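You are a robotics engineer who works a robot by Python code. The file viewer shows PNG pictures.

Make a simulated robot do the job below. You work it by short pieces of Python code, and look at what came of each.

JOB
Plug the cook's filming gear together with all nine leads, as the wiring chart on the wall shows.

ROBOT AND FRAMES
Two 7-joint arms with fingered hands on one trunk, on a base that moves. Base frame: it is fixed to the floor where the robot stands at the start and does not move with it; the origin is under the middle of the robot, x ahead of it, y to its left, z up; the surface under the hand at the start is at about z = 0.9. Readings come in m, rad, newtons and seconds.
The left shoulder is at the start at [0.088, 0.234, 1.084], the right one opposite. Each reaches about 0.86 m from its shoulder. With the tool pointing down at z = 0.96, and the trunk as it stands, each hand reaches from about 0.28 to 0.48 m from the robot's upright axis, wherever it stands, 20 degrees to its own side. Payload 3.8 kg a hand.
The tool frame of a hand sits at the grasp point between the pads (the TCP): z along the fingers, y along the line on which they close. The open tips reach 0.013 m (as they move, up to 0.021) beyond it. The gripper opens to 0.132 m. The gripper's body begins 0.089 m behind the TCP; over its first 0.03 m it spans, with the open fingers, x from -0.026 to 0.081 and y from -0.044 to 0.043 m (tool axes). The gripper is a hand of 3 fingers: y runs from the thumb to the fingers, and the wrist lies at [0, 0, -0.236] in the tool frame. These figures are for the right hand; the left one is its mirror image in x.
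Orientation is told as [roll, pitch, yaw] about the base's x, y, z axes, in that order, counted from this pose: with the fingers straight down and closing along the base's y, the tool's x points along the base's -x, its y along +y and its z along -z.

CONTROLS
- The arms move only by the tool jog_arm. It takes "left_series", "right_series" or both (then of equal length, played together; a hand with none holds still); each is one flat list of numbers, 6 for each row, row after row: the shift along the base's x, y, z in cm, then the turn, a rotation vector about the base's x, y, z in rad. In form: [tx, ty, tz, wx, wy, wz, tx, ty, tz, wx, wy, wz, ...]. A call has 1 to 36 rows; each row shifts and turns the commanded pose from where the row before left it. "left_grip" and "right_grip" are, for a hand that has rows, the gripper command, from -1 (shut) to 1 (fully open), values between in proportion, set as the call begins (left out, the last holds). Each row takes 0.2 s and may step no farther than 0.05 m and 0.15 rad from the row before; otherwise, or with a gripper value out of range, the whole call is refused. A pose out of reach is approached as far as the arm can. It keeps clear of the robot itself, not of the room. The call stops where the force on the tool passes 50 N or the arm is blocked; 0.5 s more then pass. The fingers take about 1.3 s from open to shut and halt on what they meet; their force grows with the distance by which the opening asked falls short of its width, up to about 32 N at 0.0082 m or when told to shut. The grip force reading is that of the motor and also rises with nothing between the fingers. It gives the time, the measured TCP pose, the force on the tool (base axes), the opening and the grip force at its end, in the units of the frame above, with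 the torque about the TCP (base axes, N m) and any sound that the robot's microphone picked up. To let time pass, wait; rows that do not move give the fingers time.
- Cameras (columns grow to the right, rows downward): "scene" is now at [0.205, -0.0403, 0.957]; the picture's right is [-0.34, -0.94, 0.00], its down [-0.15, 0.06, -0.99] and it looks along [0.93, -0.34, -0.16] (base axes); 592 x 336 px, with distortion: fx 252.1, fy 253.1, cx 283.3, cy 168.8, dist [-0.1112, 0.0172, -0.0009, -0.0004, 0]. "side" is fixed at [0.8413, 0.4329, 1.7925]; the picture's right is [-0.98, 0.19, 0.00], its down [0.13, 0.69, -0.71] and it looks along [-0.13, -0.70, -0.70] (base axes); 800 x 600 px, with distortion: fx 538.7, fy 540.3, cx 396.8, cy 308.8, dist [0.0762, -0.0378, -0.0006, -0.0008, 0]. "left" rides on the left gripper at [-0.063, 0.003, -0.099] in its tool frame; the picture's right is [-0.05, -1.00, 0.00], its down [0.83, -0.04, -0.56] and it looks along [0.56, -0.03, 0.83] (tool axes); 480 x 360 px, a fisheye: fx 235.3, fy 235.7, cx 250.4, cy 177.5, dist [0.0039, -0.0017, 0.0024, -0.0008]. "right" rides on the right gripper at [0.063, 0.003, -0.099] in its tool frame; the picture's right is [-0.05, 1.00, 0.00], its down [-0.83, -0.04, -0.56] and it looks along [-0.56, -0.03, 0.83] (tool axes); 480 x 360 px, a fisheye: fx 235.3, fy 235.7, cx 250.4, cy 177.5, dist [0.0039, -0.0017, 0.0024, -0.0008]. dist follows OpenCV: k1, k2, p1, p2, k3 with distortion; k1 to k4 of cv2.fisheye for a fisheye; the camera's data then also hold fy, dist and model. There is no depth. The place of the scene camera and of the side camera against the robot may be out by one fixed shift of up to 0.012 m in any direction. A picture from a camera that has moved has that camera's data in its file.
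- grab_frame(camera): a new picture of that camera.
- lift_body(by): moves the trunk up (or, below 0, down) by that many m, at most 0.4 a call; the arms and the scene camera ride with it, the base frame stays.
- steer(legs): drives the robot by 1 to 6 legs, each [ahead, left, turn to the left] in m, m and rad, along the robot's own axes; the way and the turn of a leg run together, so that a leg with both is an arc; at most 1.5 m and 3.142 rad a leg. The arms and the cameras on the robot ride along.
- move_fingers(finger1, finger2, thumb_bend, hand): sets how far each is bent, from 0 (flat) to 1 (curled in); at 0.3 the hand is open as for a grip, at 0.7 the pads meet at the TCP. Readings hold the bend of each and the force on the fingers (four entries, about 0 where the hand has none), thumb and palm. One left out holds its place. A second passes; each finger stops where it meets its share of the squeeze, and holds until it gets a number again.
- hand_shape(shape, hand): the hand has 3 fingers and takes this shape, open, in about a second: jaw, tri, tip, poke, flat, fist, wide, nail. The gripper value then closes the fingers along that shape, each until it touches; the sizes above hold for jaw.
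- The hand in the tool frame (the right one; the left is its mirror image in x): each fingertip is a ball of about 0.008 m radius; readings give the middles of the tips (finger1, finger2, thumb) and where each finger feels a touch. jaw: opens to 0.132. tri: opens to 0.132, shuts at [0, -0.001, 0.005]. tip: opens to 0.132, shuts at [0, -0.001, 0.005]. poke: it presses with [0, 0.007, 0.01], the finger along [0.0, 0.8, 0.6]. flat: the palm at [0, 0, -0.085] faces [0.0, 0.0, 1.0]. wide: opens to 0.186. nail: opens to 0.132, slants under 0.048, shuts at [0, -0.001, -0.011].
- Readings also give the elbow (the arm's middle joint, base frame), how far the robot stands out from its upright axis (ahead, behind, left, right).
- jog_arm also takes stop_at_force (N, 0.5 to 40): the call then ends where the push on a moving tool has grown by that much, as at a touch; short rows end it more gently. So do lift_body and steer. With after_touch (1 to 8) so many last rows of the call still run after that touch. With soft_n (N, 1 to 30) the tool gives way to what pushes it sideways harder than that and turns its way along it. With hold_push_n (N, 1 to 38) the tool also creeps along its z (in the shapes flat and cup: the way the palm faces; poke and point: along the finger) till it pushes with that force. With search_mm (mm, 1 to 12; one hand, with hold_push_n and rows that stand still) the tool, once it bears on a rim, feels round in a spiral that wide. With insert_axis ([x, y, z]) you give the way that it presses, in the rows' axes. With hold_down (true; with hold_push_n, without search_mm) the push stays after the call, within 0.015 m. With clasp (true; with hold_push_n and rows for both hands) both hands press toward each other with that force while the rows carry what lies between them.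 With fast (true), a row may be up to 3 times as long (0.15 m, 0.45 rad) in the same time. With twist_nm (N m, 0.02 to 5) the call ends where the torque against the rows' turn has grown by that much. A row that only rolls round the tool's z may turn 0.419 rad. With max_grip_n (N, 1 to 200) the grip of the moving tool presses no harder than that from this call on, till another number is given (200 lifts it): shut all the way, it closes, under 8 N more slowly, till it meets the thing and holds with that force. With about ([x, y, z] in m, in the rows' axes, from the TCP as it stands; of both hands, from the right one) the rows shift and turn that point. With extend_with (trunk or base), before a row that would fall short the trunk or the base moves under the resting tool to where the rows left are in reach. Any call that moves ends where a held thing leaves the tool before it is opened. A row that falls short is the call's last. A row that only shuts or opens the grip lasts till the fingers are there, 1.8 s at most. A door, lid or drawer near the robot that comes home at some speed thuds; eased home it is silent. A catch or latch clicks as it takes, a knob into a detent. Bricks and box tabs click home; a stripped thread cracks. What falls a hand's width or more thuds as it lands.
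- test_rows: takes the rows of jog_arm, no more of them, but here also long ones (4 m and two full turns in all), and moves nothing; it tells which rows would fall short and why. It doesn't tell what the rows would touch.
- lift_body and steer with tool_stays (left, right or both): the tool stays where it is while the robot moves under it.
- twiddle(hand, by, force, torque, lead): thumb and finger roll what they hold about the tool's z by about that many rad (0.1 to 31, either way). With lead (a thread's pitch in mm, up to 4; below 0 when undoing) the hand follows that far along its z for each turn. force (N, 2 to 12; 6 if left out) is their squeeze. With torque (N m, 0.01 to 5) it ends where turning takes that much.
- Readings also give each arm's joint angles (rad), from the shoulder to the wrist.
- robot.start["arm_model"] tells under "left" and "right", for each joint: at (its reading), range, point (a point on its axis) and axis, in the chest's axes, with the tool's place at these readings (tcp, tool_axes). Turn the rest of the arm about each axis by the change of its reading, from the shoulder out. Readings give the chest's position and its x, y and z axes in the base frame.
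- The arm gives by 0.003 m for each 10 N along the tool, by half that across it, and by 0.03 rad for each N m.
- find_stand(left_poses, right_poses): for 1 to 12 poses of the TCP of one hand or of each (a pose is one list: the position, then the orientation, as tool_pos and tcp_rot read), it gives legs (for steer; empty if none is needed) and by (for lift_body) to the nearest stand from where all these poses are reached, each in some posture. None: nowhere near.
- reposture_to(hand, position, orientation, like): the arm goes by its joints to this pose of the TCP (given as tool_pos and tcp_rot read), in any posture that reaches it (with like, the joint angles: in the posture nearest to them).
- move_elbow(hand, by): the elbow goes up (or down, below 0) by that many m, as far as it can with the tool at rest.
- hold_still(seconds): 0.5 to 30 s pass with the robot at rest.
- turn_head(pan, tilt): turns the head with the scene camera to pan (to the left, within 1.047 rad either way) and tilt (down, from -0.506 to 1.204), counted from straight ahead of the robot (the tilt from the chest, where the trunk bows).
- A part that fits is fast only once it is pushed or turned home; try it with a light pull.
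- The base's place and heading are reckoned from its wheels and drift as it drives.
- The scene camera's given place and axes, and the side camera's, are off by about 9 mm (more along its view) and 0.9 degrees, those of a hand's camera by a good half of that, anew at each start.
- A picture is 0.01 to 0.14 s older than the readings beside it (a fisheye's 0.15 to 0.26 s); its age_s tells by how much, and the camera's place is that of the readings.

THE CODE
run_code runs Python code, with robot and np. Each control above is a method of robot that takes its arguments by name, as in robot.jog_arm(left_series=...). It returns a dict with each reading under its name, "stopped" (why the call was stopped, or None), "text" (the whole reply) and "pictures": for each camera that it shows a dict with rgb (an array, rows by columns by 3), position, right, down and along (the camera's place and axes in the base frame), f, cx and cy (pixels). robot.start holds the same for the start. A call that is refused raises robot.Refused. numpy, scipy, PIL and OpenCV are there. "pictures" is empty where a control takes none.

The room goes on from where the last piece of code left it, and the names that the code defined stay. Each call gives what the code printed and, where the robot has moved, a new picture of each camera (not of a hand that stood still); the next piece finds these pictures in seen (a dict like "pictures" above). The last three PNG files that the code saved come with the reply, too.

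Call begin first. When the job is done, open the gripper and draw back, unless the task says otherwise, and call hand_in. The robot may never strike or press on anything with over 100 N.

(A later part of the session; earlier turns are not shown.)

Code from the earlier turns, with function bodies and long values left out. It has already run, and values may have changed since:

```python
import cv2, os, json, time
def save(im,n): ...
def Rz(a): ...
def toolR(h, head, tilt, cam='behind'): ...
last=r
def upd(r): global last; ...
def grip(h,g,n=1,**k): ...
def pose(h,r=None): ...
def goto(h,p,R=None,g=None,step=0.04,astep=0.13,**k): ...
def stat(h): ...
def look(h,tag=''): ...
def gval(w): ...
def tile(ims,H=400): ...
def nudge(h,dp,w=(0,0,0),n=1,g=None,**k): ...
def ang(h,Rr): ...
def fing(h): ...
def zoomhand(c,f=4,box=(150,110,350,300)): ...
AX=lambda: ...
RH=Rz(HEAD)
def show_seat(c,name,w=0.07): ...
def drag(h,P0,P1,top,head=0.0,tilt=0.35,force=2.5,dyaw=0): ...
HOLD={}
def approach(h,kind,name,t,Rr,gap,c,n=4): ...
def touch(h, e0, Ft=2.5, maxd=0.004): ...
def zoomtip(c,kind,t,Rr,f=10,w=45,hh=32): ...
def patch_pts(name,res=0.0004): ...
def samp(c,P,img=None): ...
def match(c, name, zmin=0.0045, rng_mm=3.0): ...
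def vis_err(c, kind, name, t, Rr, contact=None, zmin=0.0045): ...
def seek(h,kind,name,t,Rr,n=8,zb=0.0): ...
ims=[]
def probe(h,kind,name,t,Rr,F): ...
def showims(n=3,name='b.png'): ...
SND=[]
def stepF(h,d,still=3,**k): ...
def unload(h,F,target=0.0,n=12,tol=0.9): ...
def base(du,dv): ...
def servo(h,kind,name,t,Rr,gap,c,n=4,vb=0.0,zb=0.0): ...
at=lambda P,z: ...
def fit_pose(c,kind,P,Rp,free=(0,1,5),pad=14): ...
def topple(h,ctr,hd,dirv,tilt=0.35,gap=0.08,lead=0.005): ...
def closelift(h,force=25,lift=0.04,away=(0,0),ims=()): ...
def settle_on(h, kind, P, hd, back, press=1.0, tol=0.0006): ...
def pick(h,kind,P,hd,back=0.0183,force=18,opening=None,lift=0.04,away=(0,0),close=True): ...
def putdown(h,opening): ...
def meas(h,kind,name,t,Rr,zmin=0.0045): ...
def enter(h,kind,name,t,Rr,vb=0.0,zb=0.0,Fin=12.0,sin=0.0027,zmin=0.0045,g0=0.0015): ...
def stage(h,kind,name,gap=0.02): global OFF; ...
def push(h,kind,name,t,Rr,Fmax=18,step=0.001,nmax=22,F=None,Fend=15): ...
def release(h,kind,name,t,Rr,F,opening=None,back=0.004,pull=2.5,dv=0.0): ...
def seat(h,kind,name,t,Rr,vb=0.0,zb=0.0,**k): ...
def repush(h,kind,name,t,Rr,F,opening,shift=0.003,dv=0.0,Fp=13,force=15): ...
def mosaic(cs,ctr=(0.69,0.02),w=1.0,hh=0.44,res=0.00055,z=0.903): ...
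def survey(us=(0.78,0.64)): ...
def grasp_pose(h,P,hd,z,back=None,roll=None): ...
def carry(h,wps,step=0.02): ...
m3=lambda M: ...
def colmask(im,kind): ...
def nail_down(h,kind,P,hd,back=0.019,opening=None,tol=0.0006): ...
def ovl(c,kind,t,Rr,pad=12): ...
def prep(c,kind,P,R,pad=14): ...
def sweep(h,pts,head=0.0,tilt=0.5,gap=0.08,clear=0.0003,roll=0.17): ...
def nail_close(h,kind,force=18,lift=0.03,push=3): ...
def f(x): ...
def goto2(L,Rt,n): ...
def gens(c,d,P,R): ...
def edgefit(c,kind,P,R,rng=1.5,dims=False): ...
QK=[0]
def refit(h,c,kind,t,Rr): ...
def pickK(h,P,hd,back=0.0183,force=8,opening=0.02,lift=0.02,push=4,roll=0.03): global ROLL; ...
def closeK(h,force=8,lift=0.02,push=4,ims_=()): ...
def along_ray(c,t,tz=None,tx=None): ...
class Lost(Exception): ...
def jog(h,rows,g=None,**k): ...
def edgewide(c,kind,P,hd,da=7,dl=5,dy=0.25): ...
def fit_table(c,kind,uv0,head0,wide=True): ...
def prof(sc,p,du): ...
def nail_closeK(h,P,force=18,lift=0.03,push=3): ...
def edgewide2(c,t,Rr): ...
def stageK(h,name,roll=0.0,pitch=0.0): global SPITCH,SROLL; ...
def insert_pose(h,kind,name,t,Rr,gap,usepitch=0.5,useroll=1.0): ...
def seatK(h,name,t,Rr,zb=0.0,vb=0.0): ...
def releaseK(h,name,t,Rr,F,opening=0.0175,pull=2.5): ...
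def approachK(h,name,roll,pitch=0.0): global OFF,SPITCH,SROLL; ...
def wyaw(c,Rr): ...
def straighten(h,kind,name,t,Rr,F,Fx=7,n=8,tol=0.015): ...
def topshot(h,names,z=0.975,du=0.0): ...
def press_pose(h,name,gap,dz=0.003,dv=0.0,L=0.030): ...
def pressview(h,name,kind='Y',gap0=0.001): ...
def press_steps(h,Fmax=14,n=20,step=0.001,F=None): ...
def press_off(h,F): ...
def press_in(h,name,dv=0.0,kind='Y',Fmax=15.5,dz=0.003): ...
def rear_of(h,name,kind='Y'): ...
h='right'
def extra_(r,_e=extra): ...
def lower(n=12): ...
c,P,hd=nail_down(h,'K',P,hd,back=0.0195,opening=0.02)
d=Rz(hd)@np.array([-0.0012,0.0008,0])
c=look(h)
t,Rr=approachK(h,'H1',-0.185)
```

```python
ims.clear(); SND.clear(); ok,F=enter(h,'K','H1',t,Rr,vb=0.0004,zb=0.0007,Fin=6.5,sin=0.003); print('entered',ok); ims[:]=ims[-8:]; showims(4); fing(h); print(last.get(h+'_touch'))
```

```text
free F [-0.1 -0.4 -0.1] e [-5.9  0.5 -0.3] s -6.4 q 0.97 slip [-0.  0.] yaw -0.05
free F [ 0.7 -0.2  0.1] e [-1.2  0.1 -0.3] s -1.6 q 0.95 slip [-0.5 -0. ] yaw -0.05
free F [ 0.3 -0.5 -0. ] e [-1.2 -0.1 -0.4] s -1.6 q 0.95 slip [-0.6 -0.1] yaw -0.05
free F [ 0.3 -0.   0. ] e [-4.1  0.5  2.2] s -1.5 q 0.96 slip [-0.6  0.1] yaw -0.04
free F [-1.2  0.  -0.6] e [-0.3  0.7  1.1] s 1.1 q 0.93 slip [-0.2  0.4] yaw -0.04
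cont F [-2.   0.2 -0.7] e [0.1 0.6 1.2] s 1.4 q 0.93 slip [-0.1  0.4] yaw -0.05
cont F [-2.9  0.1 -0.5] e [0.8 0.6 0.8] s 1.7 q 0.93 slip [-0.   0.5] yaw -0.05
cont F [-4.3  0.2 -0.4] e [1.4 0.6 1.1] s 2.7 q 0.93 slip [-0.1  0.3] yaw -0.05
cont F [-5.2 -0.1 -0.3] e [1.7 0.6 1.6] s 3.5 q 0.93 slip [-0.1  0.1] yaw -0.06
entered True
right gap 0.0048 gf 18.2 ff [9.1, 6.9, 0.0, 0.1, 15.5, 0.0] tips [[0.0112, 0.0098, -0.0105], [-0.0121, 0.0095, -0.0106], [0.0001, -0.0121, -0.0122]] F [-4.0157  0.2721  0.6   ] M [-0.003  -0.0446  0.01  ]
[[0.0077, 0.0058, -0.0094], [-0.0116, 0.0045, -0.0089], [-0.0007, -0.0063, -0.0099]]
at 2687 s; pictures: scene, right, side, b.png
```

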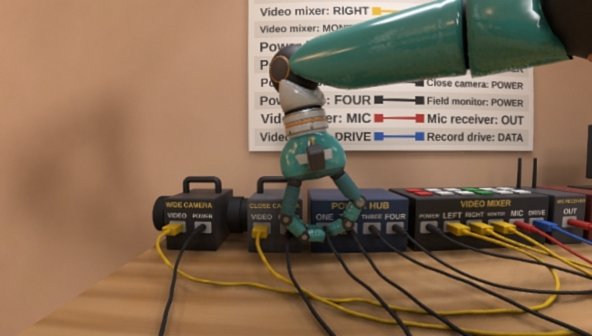

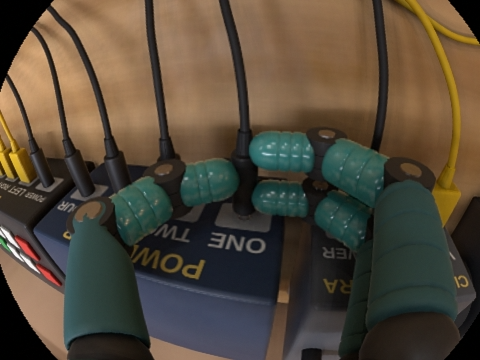

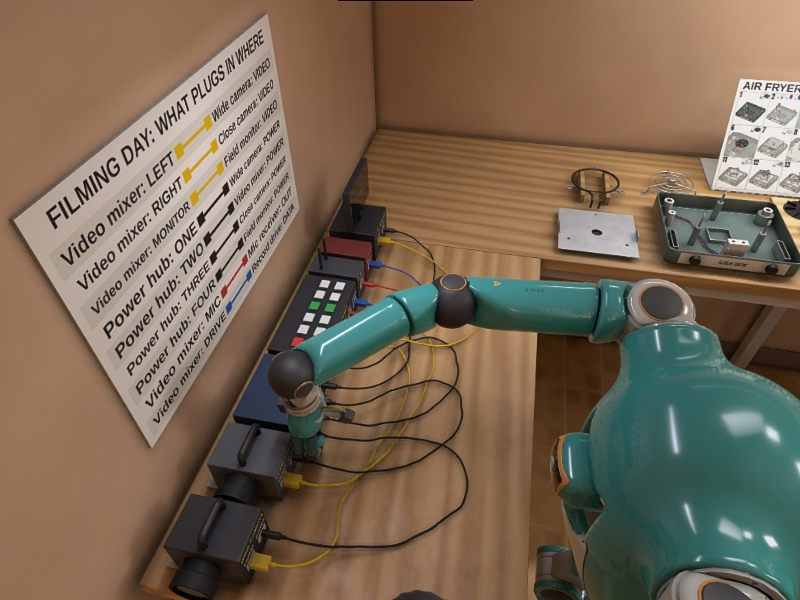

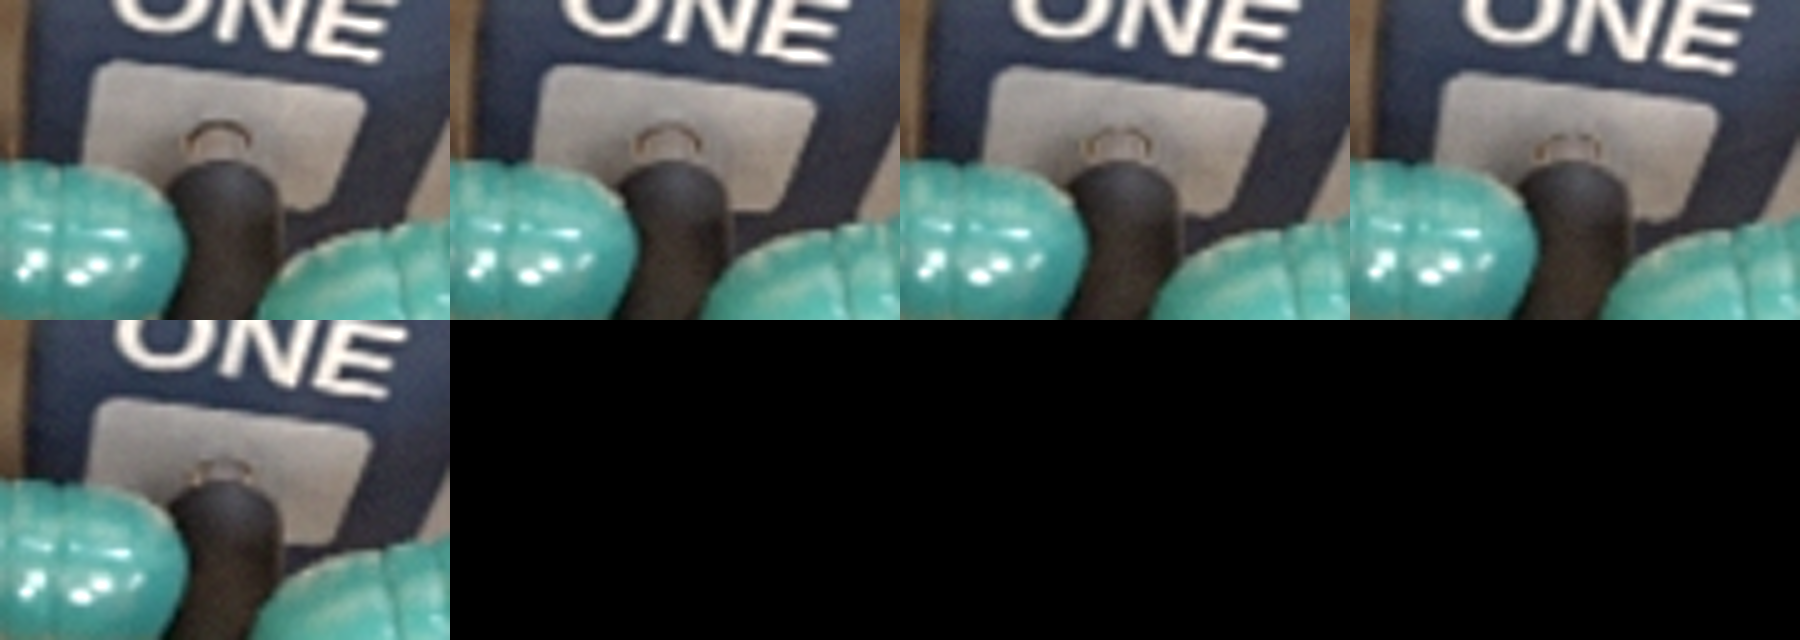

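```python
grip(h,-1,max_grip_n=20); F=push(h,'K','H1',t,Rr,Fmax=16,Fend=13.5,nmax=18)
c,t2,Rr2,e0,s,q=meas(h,'K','H1',t,Rr,0.0085); print('after: e',np.round(e0*1000,1),'s %.1f q %.2f qk %.2f'%(s*1000,q,QK[0]),np.round((t2-t)*1000,1),SND); save(tile([zoomhand(c),ovl(c,'K',t2,Rr2)],600),'a.png'); fing(h); print(last.get(h+'_touch'))
```

```text
tip [2.2 1.7 1.5] F [-5.7 -0.6  0. ] M [ 0.   -0.03  0.  ] ff [9.8, 8.2] 16.7
tip [2.6 0.7 0.8] F [-7.4 -0.6 -0.4] M [ 0.01 -0.06 -0.03] ff [10.1, 7.5] 17.6
tip [3.  0.9 0.7] F [-9.5 -0.9  0.3] M [ 0.   -0.09 -0.03] ff [10.9, 7.7] 18.5
tip [3.4 1.  1.1] F [-10.6   0.5   0.6] M [-0.04 -0.11 -0.03] ff [11.1, 8.1] 18.4
tip [3.  1.6 0.3] F [-11.1  -0.5   1. ] M [-0.02 -0.16  0.02] ff [11.4, 8.0] 18.5
    ['heard: snap']
tip [5.6 1.4 0.1] F [-9.2  0.4  0.7] M [-0.01 -0.09  0.  ] ff [11.2, 8.6] 18.1
tip [5.7 1.3 0.3] F [-9.1  0.7  0.6] M [ 0.02 -0.1   0.01] ff [11.0, 8.8] 17.8
tip [7.  1.6 1.5] F [-9.  -0.9  1.6] M [-0.02 -0.08 -0.01] ff [11.5, 8.2] 18.7
tip [7.2 1.3 1.6] F [-11.   -0.1   0.3] M [-0.02 -0.12  0.03] ff [11.3, 8.7] 18.4
tip [7.2 1.4 1.6] F [-11.4  -0.3   0.6] M [-0.02 -0.09  0.03] ff [11.4, 8.6] 18.5
tip [8.7 2.3 1.5] F [-15.8  -2.2   0.8] M [ 0.   -0.16 -0.02] ff [11.8, 7.7] 19.6
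after: e [7.3 0.4 1.9] s 9.3 q 0.96 qk 0.43 [ 1.3 -0.6  0. ] ['heard: snap']
right gap 0.0042 gf 20.1 ff [11.6, 7.8, 0.0, 0.0, 19.8, 0.0] tips [[0.0112, 0.0098, -0.0105], [-0.0117, 0.009, -0.0113], [0.0001, -0.0121, -0.0122]] F [-16.1436  -2.0887   0.6   ] M [ 0.021  -0.1538  0.01  ]
[[0.0092, 0.0044, -0.0071], [-0.0102, 0.0046, -0.0082], [-0.0012, -0.0063, -0.01]]
at 2697 s; pictures: scene, right, side, a.png
```

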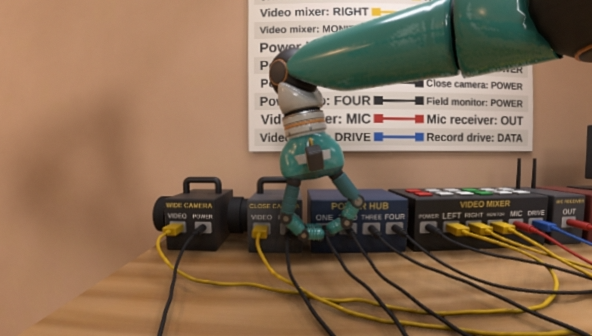

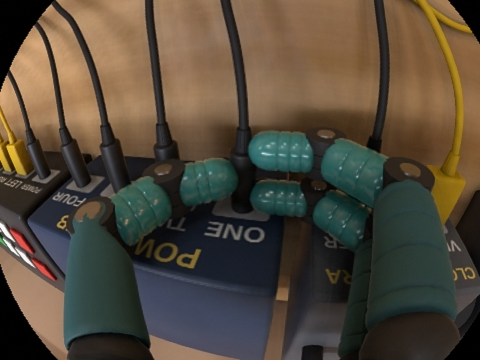

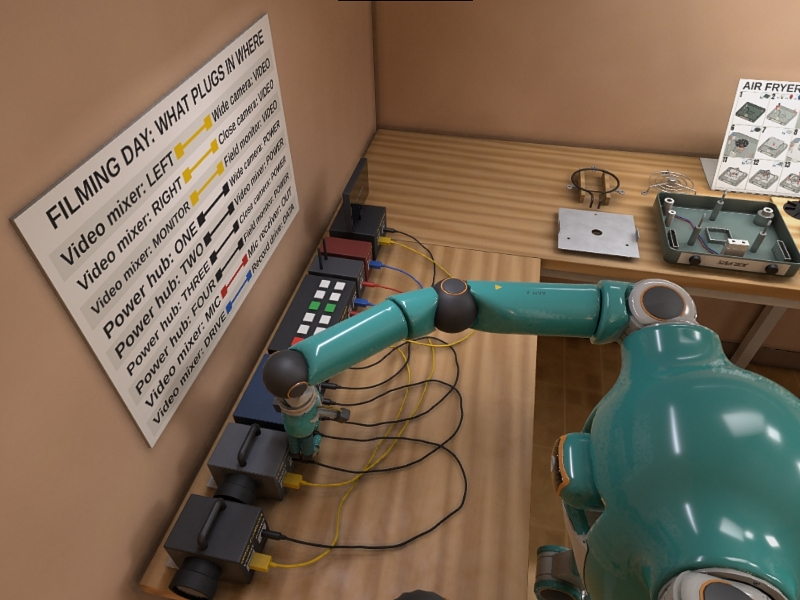

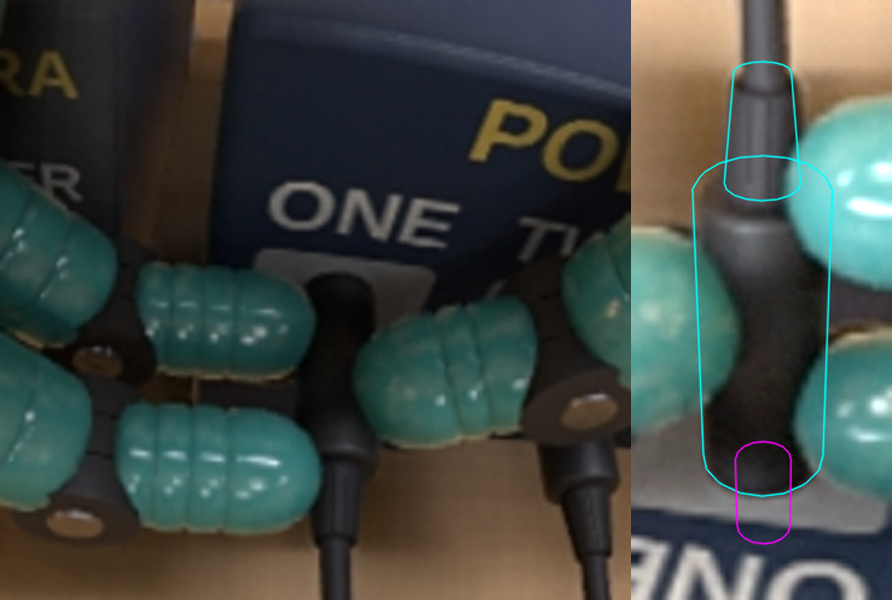

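```python
F=unload(h,F,2.0); c,t3,Rr3,e0,s,q=meas(h,'K','H1',t2,Rr2,0.0085); print('pulled: s %.1f'%(s*1000)); F=unload(h,F,-2.0)
grip(h,gval(0.012)); fing(h); print(last.get(h+'_touch'))
up_=-pose(h)[1][:,2]
for i in range(8):
    F=stepF(h,RH.T@(up_*0.002)+np.array([-0.0004,0,0]),still=1); print(np.round(F,1),last[h+'_finger forces'])
    if abs(F).max()>6: break
c=look(h); save(tile([zoomhand(c)],600),'a.png')
```

```text
unloaded F [2.4 1.3 0.8]
pulled: s 9.3
unloaded F [-2.5 -0.1 -0.2]
right gap 0.011 gf 0.1 ff [0.0, 0.3, 0.0, 0.0, 0.0, 0.0] tips [[0.0119, 0.0131, -0.01], [-0.0125, 0.0131, -0.0109], [-0.0002, -0.016, -0.0116]] F [ 0.3925 -0.1611  0.8   ] M [0.0092 0.0039 0.    ]
None
[-0.6 -0.2  1.2] [0.1, 0.1, 0.0, 0.1, 0.0, 0.1]
[0.5 0.4 0.5] [0.1, 0.1, 0.0, 0.1, 0.1, 0.1]
[0.5 0.4 0.1] [0.0, 0.0, 0.0, 0.1, 0.0, 0.0]
[ 0.2 -0.1  0. ] [0.0, 0.0, 0.0, 0.0, 0.1, 0.0]
[0.2 0.1 0.4] [0.1, 0.1, 0.1, 0.0, 0.0, 0.0]
[-0.2 -0.7  0.4] [0.0, 0.0, 0.1, 0.1, 0.0, 0.1]
[ 0.1 -0.1 -1.1] [0.0, 0.0, 0.1, 0.0, 0.0, 0.0]
[0. 0. 1.] [0.1, 0.0, 0.0, 0.0, 0.0, 0.1]
at 2713 s; pictures: scene, right, side, a.png
```

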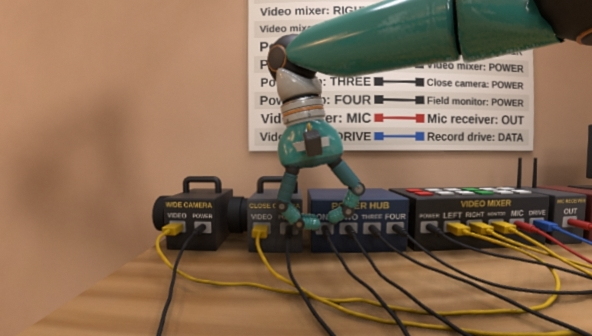

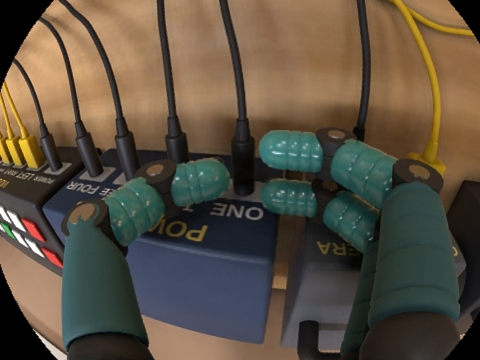

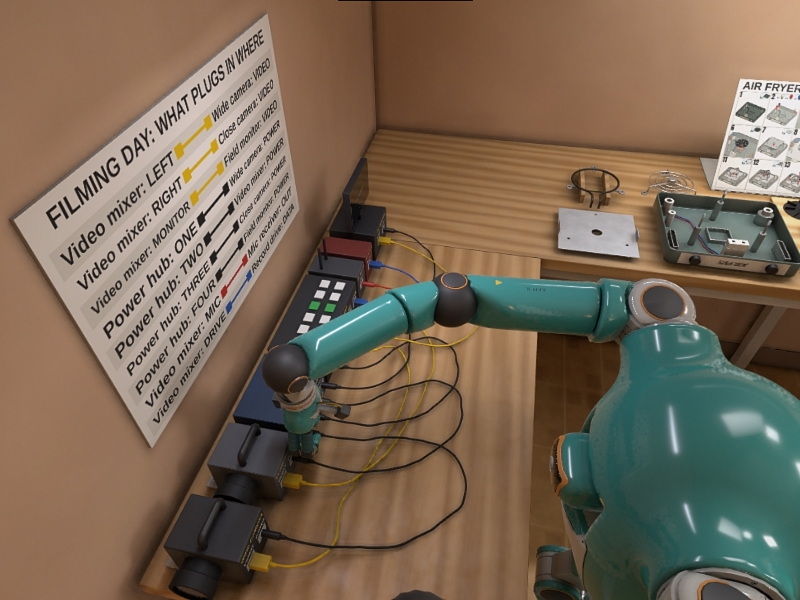

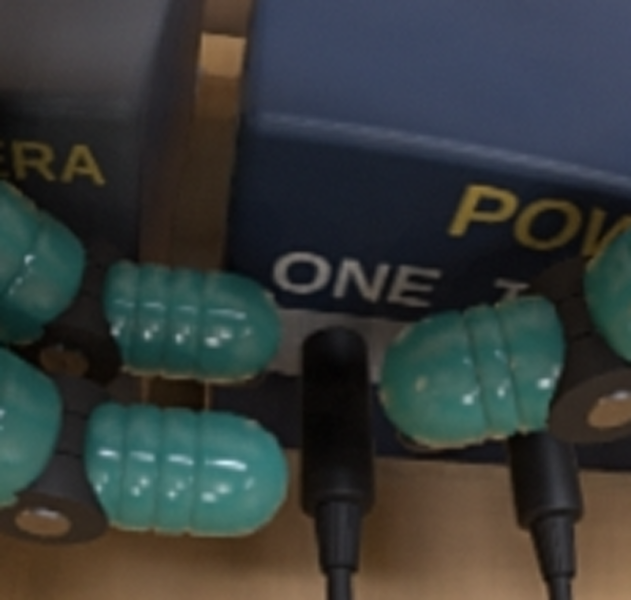

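```python
nudge(h,[-0.01,0,0.025],n=4,stop_at_force=5); goto(h,[0.80,0.20,1.04],toolR(h,0,0)); upd(robot.hand_shape(shape='jaw',hand=h)); grip(h,gval(0.06))
goto(h,[0.79,0.15,1.04],toolR(h,-1.5,0)); r=goto(h,[0.79,0.14,1.04],toolR(h,-3.1,0)); print(r['stopped'])
OFF=np.array([-0.0035,0.0015,0]); o=[]
for g in [['CP'],['H1','H2'],['H3','H4']]: o+=topshot(h,g,du=0.006)
save(np.hstack([x[:,30:-30] for x in o]),'a.png')
goto(h,[0.78,0.10,1.05],toolR(h,-1.5,0)); goto(h,[0.68,0.0,1.07],toolR(h,0,0))
h='left'; grip(h,gval(0.06)); goto(h,[0.74,0.45,1.05],toolR(h,1.5,0)); r=goto(h,[0.79,0.43,1.04],toolR(h,3.1,0)); print(r['stopped']); o=[]
for g in [['WV'],['WP'],['CV']]: o+=topshot(h,g,du=-0.004)
save(np.hstack(o),'b.png')
```

```text
None
None
at 2761 s; pictures: scene, right, left, side, a.png, b.png
```

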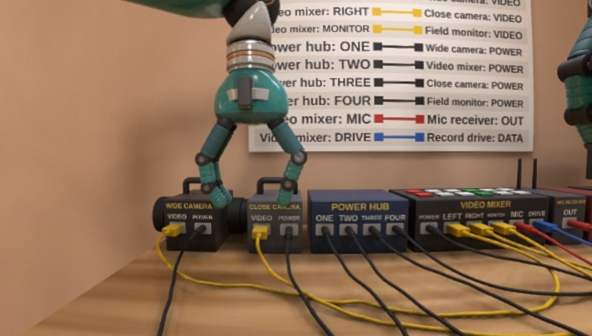

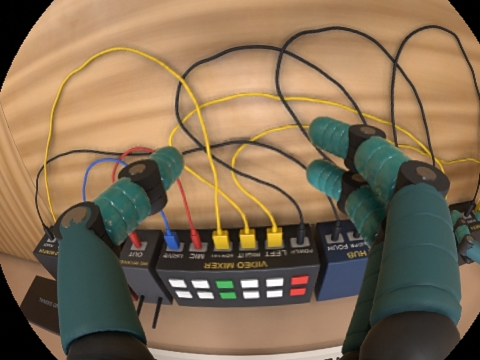

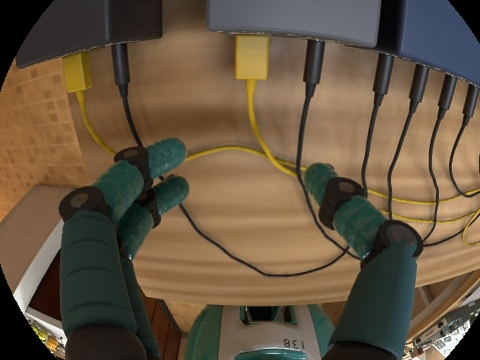

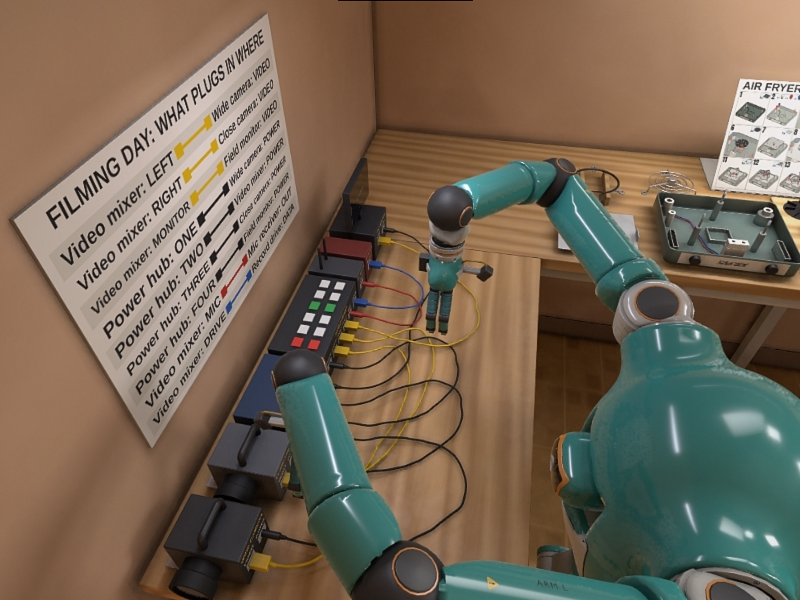

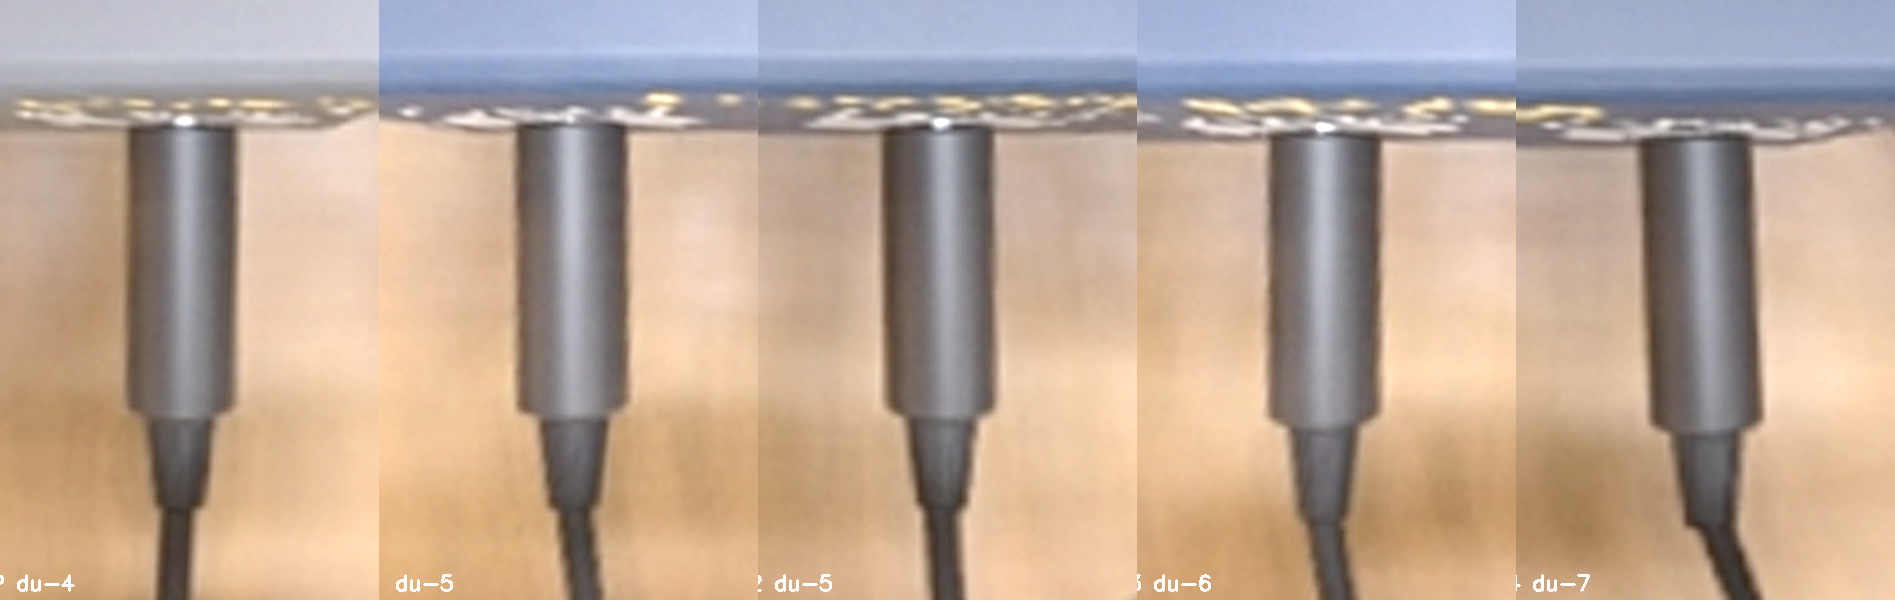

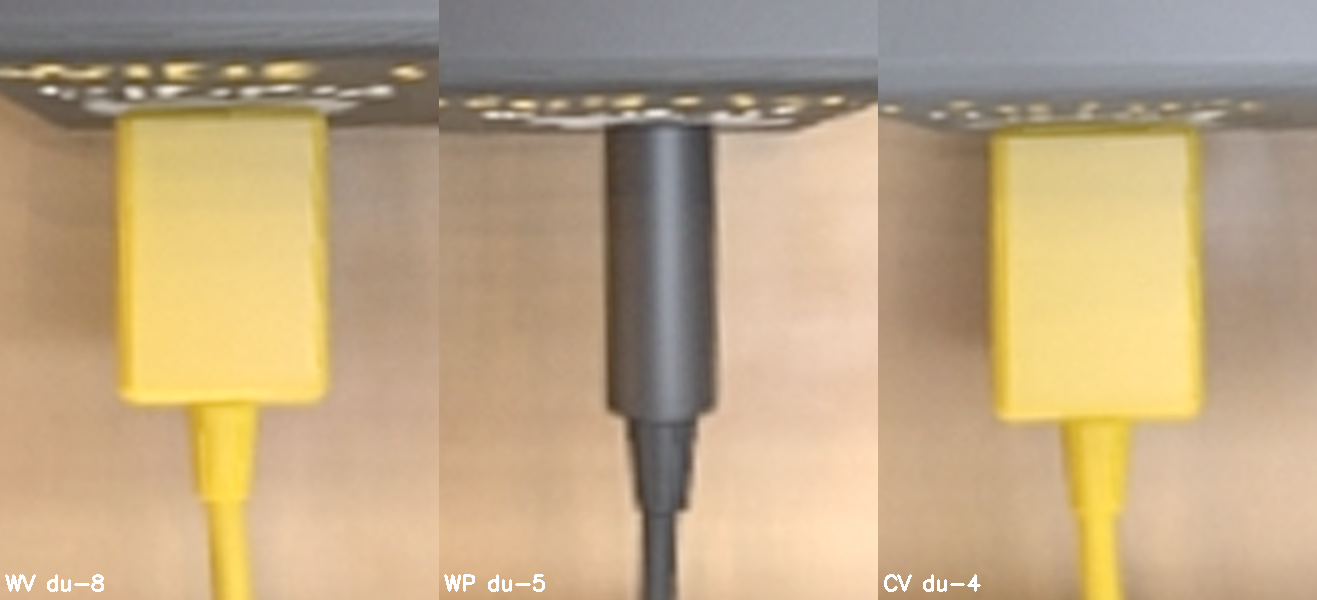

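```python
h='left'; goto(h,[0.78,0.38,1.06],toolR(h,1.5,0)); goto(h,[0.66,0.42,1.10],toolR(h,0,0),g=1.0)
cs=[]
goto(h,[0.72,0.33,1.10],toolR(h,0,0)); cs.append(look(h)); goto(h,[0.62,0.62,1.10],toolR(h,0.3,0))
h='right'; grip(h,1.0)
for v in [0.16,0.0,-0.2]:
    goto(h,[0.72,v,1.10],toolR(h,0,0)); cs.append(look(h))
goto(h,[0.60,-0.12,1.10],toolR(h,-0.3,0))
m=mosaic(cs); print(type(m), getattr(m,'shape',None)); save(m,'a.png')
b=base(-0.20,-0.15); stat('left'); stat('right')
sd=robot.grab_frame(camera='side')['pictures']['side']['rgb']; save(cv2.resize(sd[180:600,150:560],None,fx=3.2,fy=3.2,interpolation=cv2.INTER_CUBIC),'b.png')
```

```text
<class 'numpy.ndarray'> (800, 1818, 3)
base None [0.0796 0.1064 0.    ] -0.386
left p [0.4302 0.4602 1.0967] z-axis [ 0.0026  0.0018 -1.    ] x-axis [0.9558 0.294  0.003 ] F [0.4227 0.2851 0.6   ] gap 0.1317 q [1.751, 1.813, -1.025, 2.098, 2.03, -1.765, -0.504]
right p [ 0.4047 -0.2739  1.0978] z-axis [-0.0038  0.0012 -1.    ] x-axis [-0.9541  0.2993  0.004 ] F [ 0.5082 -0.4378  0.9   ] gap 0.1316 q [1.623, 1.983, -0.935, 2.138, 2.073, -1.742, -0.606]
at 2782 s; pictures: scene, right, left, side, a.png, b.png
```

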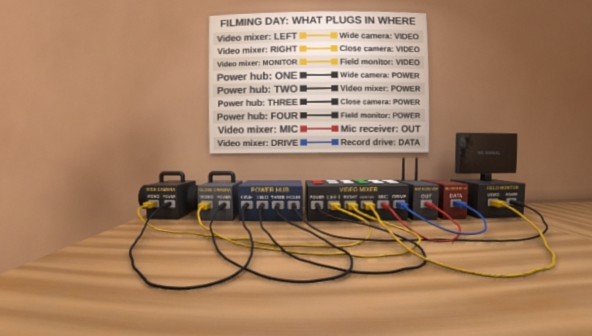

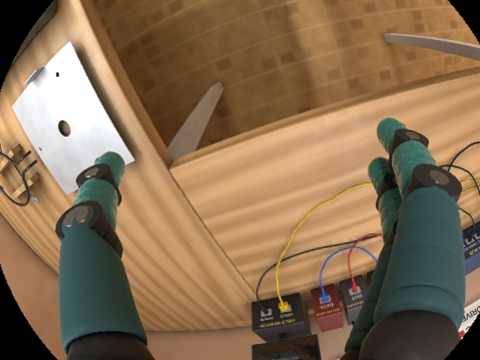

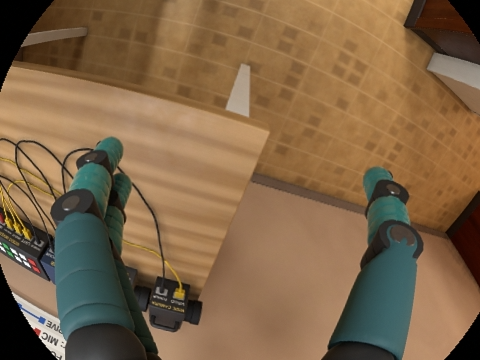

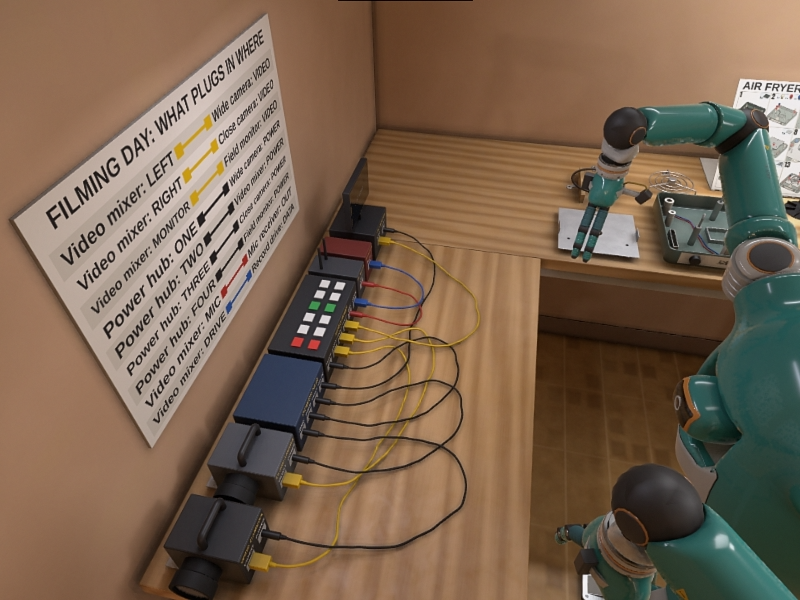

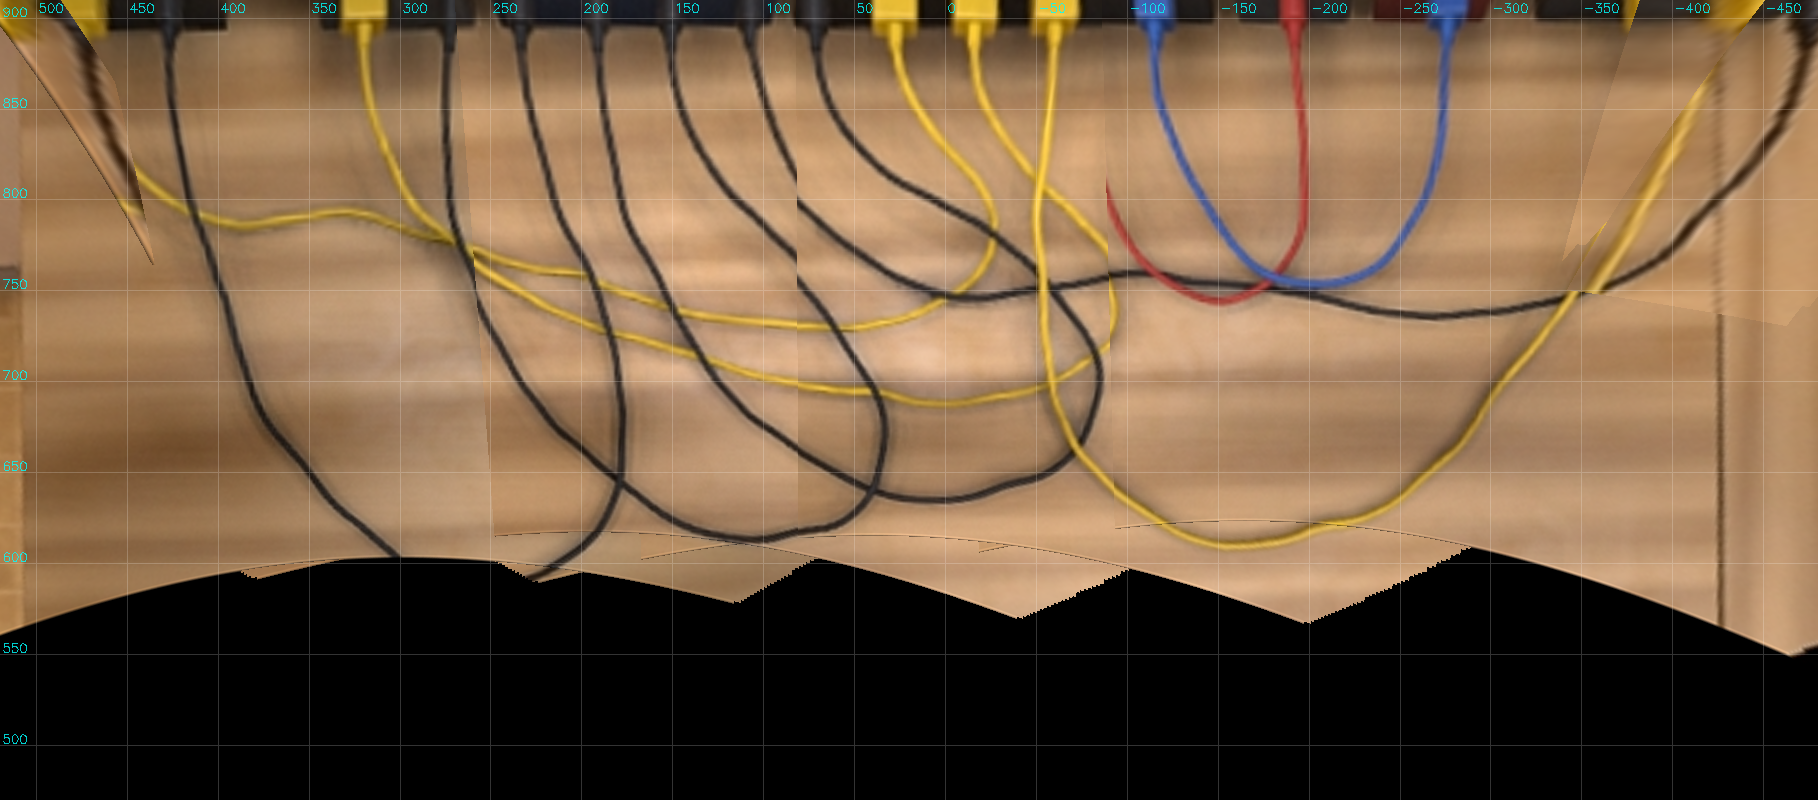

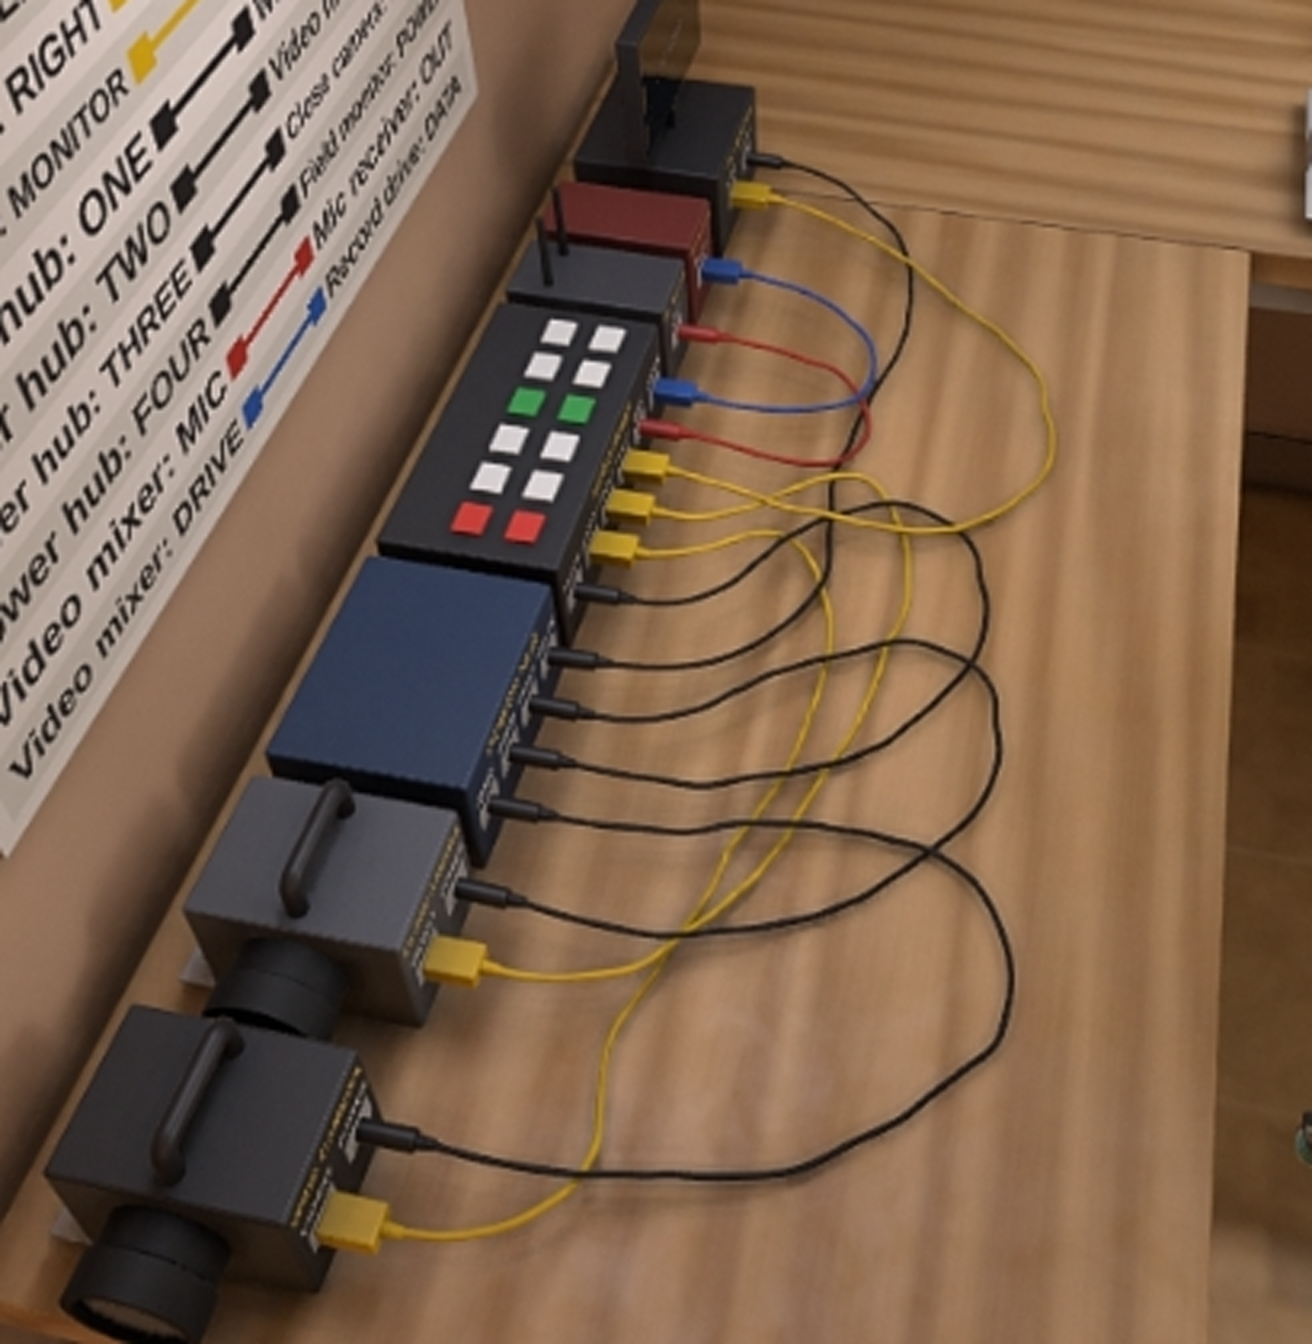

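```python
r=robot.hold_still(seconds=5); print([l for l in r['text'].split('\n') if 'heard' in l])
s0=robot.start['pictures']['side']['rgb']; s1=robot.grab_frame(camera='side')['pictures']['side']['rgb']
g0=cv2.cvtColor(s0,cv2.COLOR_RGB2GRAY).astype(np.float32); g1=cv2.cvtColor(s1,cv2.COLOR_RGB2GRAY).astype(np.float32)
mix=np.dstack([g0,g1,g1]); mix=np.clip(mix*1.4,0,255).astype(np.uint8)
save(cv2.resize(mix,None,fx=2,fy=2,interpolation=cv2.INTER_CUBIC),'a.png')
```

```text
[]
at 2787 s; pictures: scene, side, a.png
```

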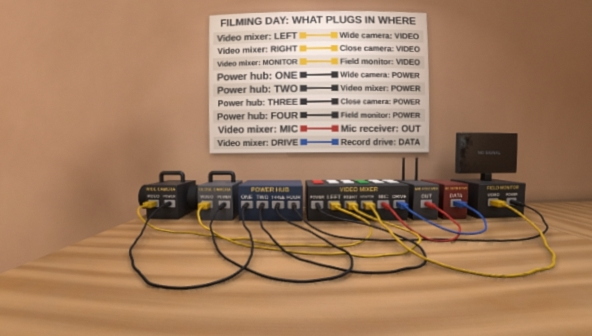

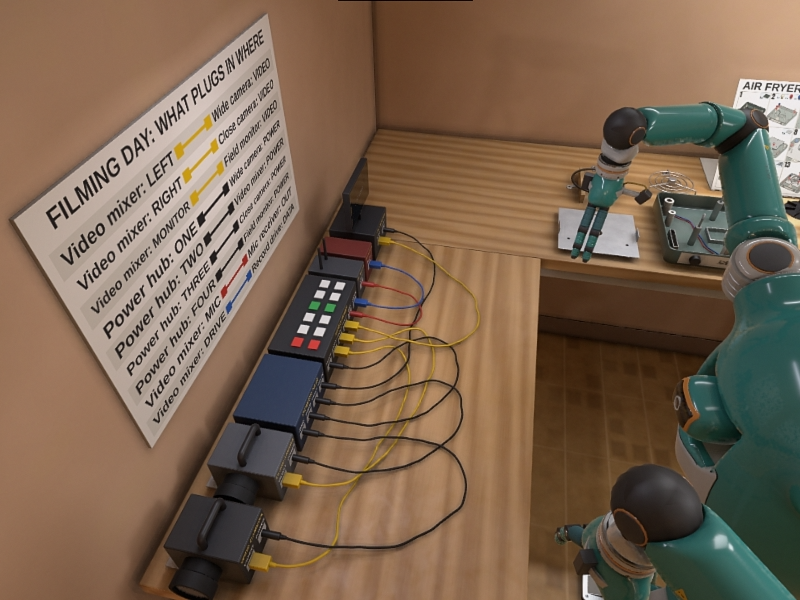

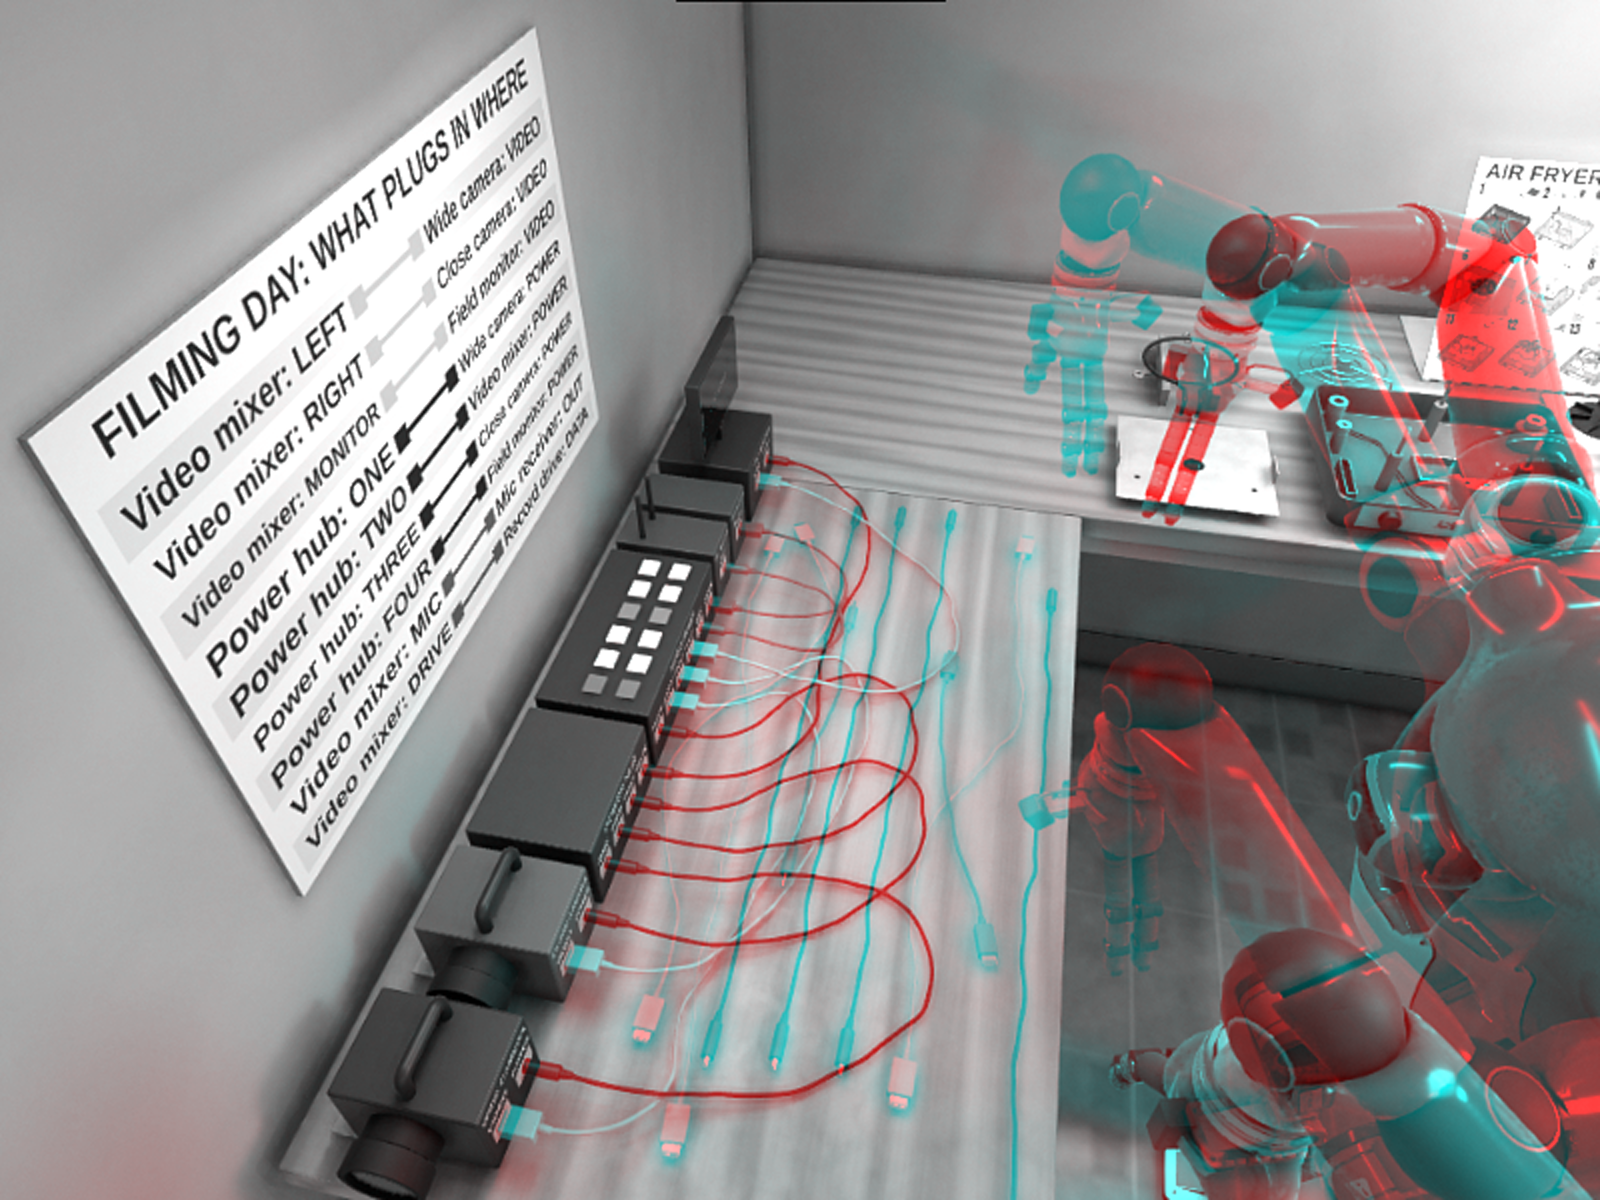

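Request:
hand_in()

```text
Handed in.
```

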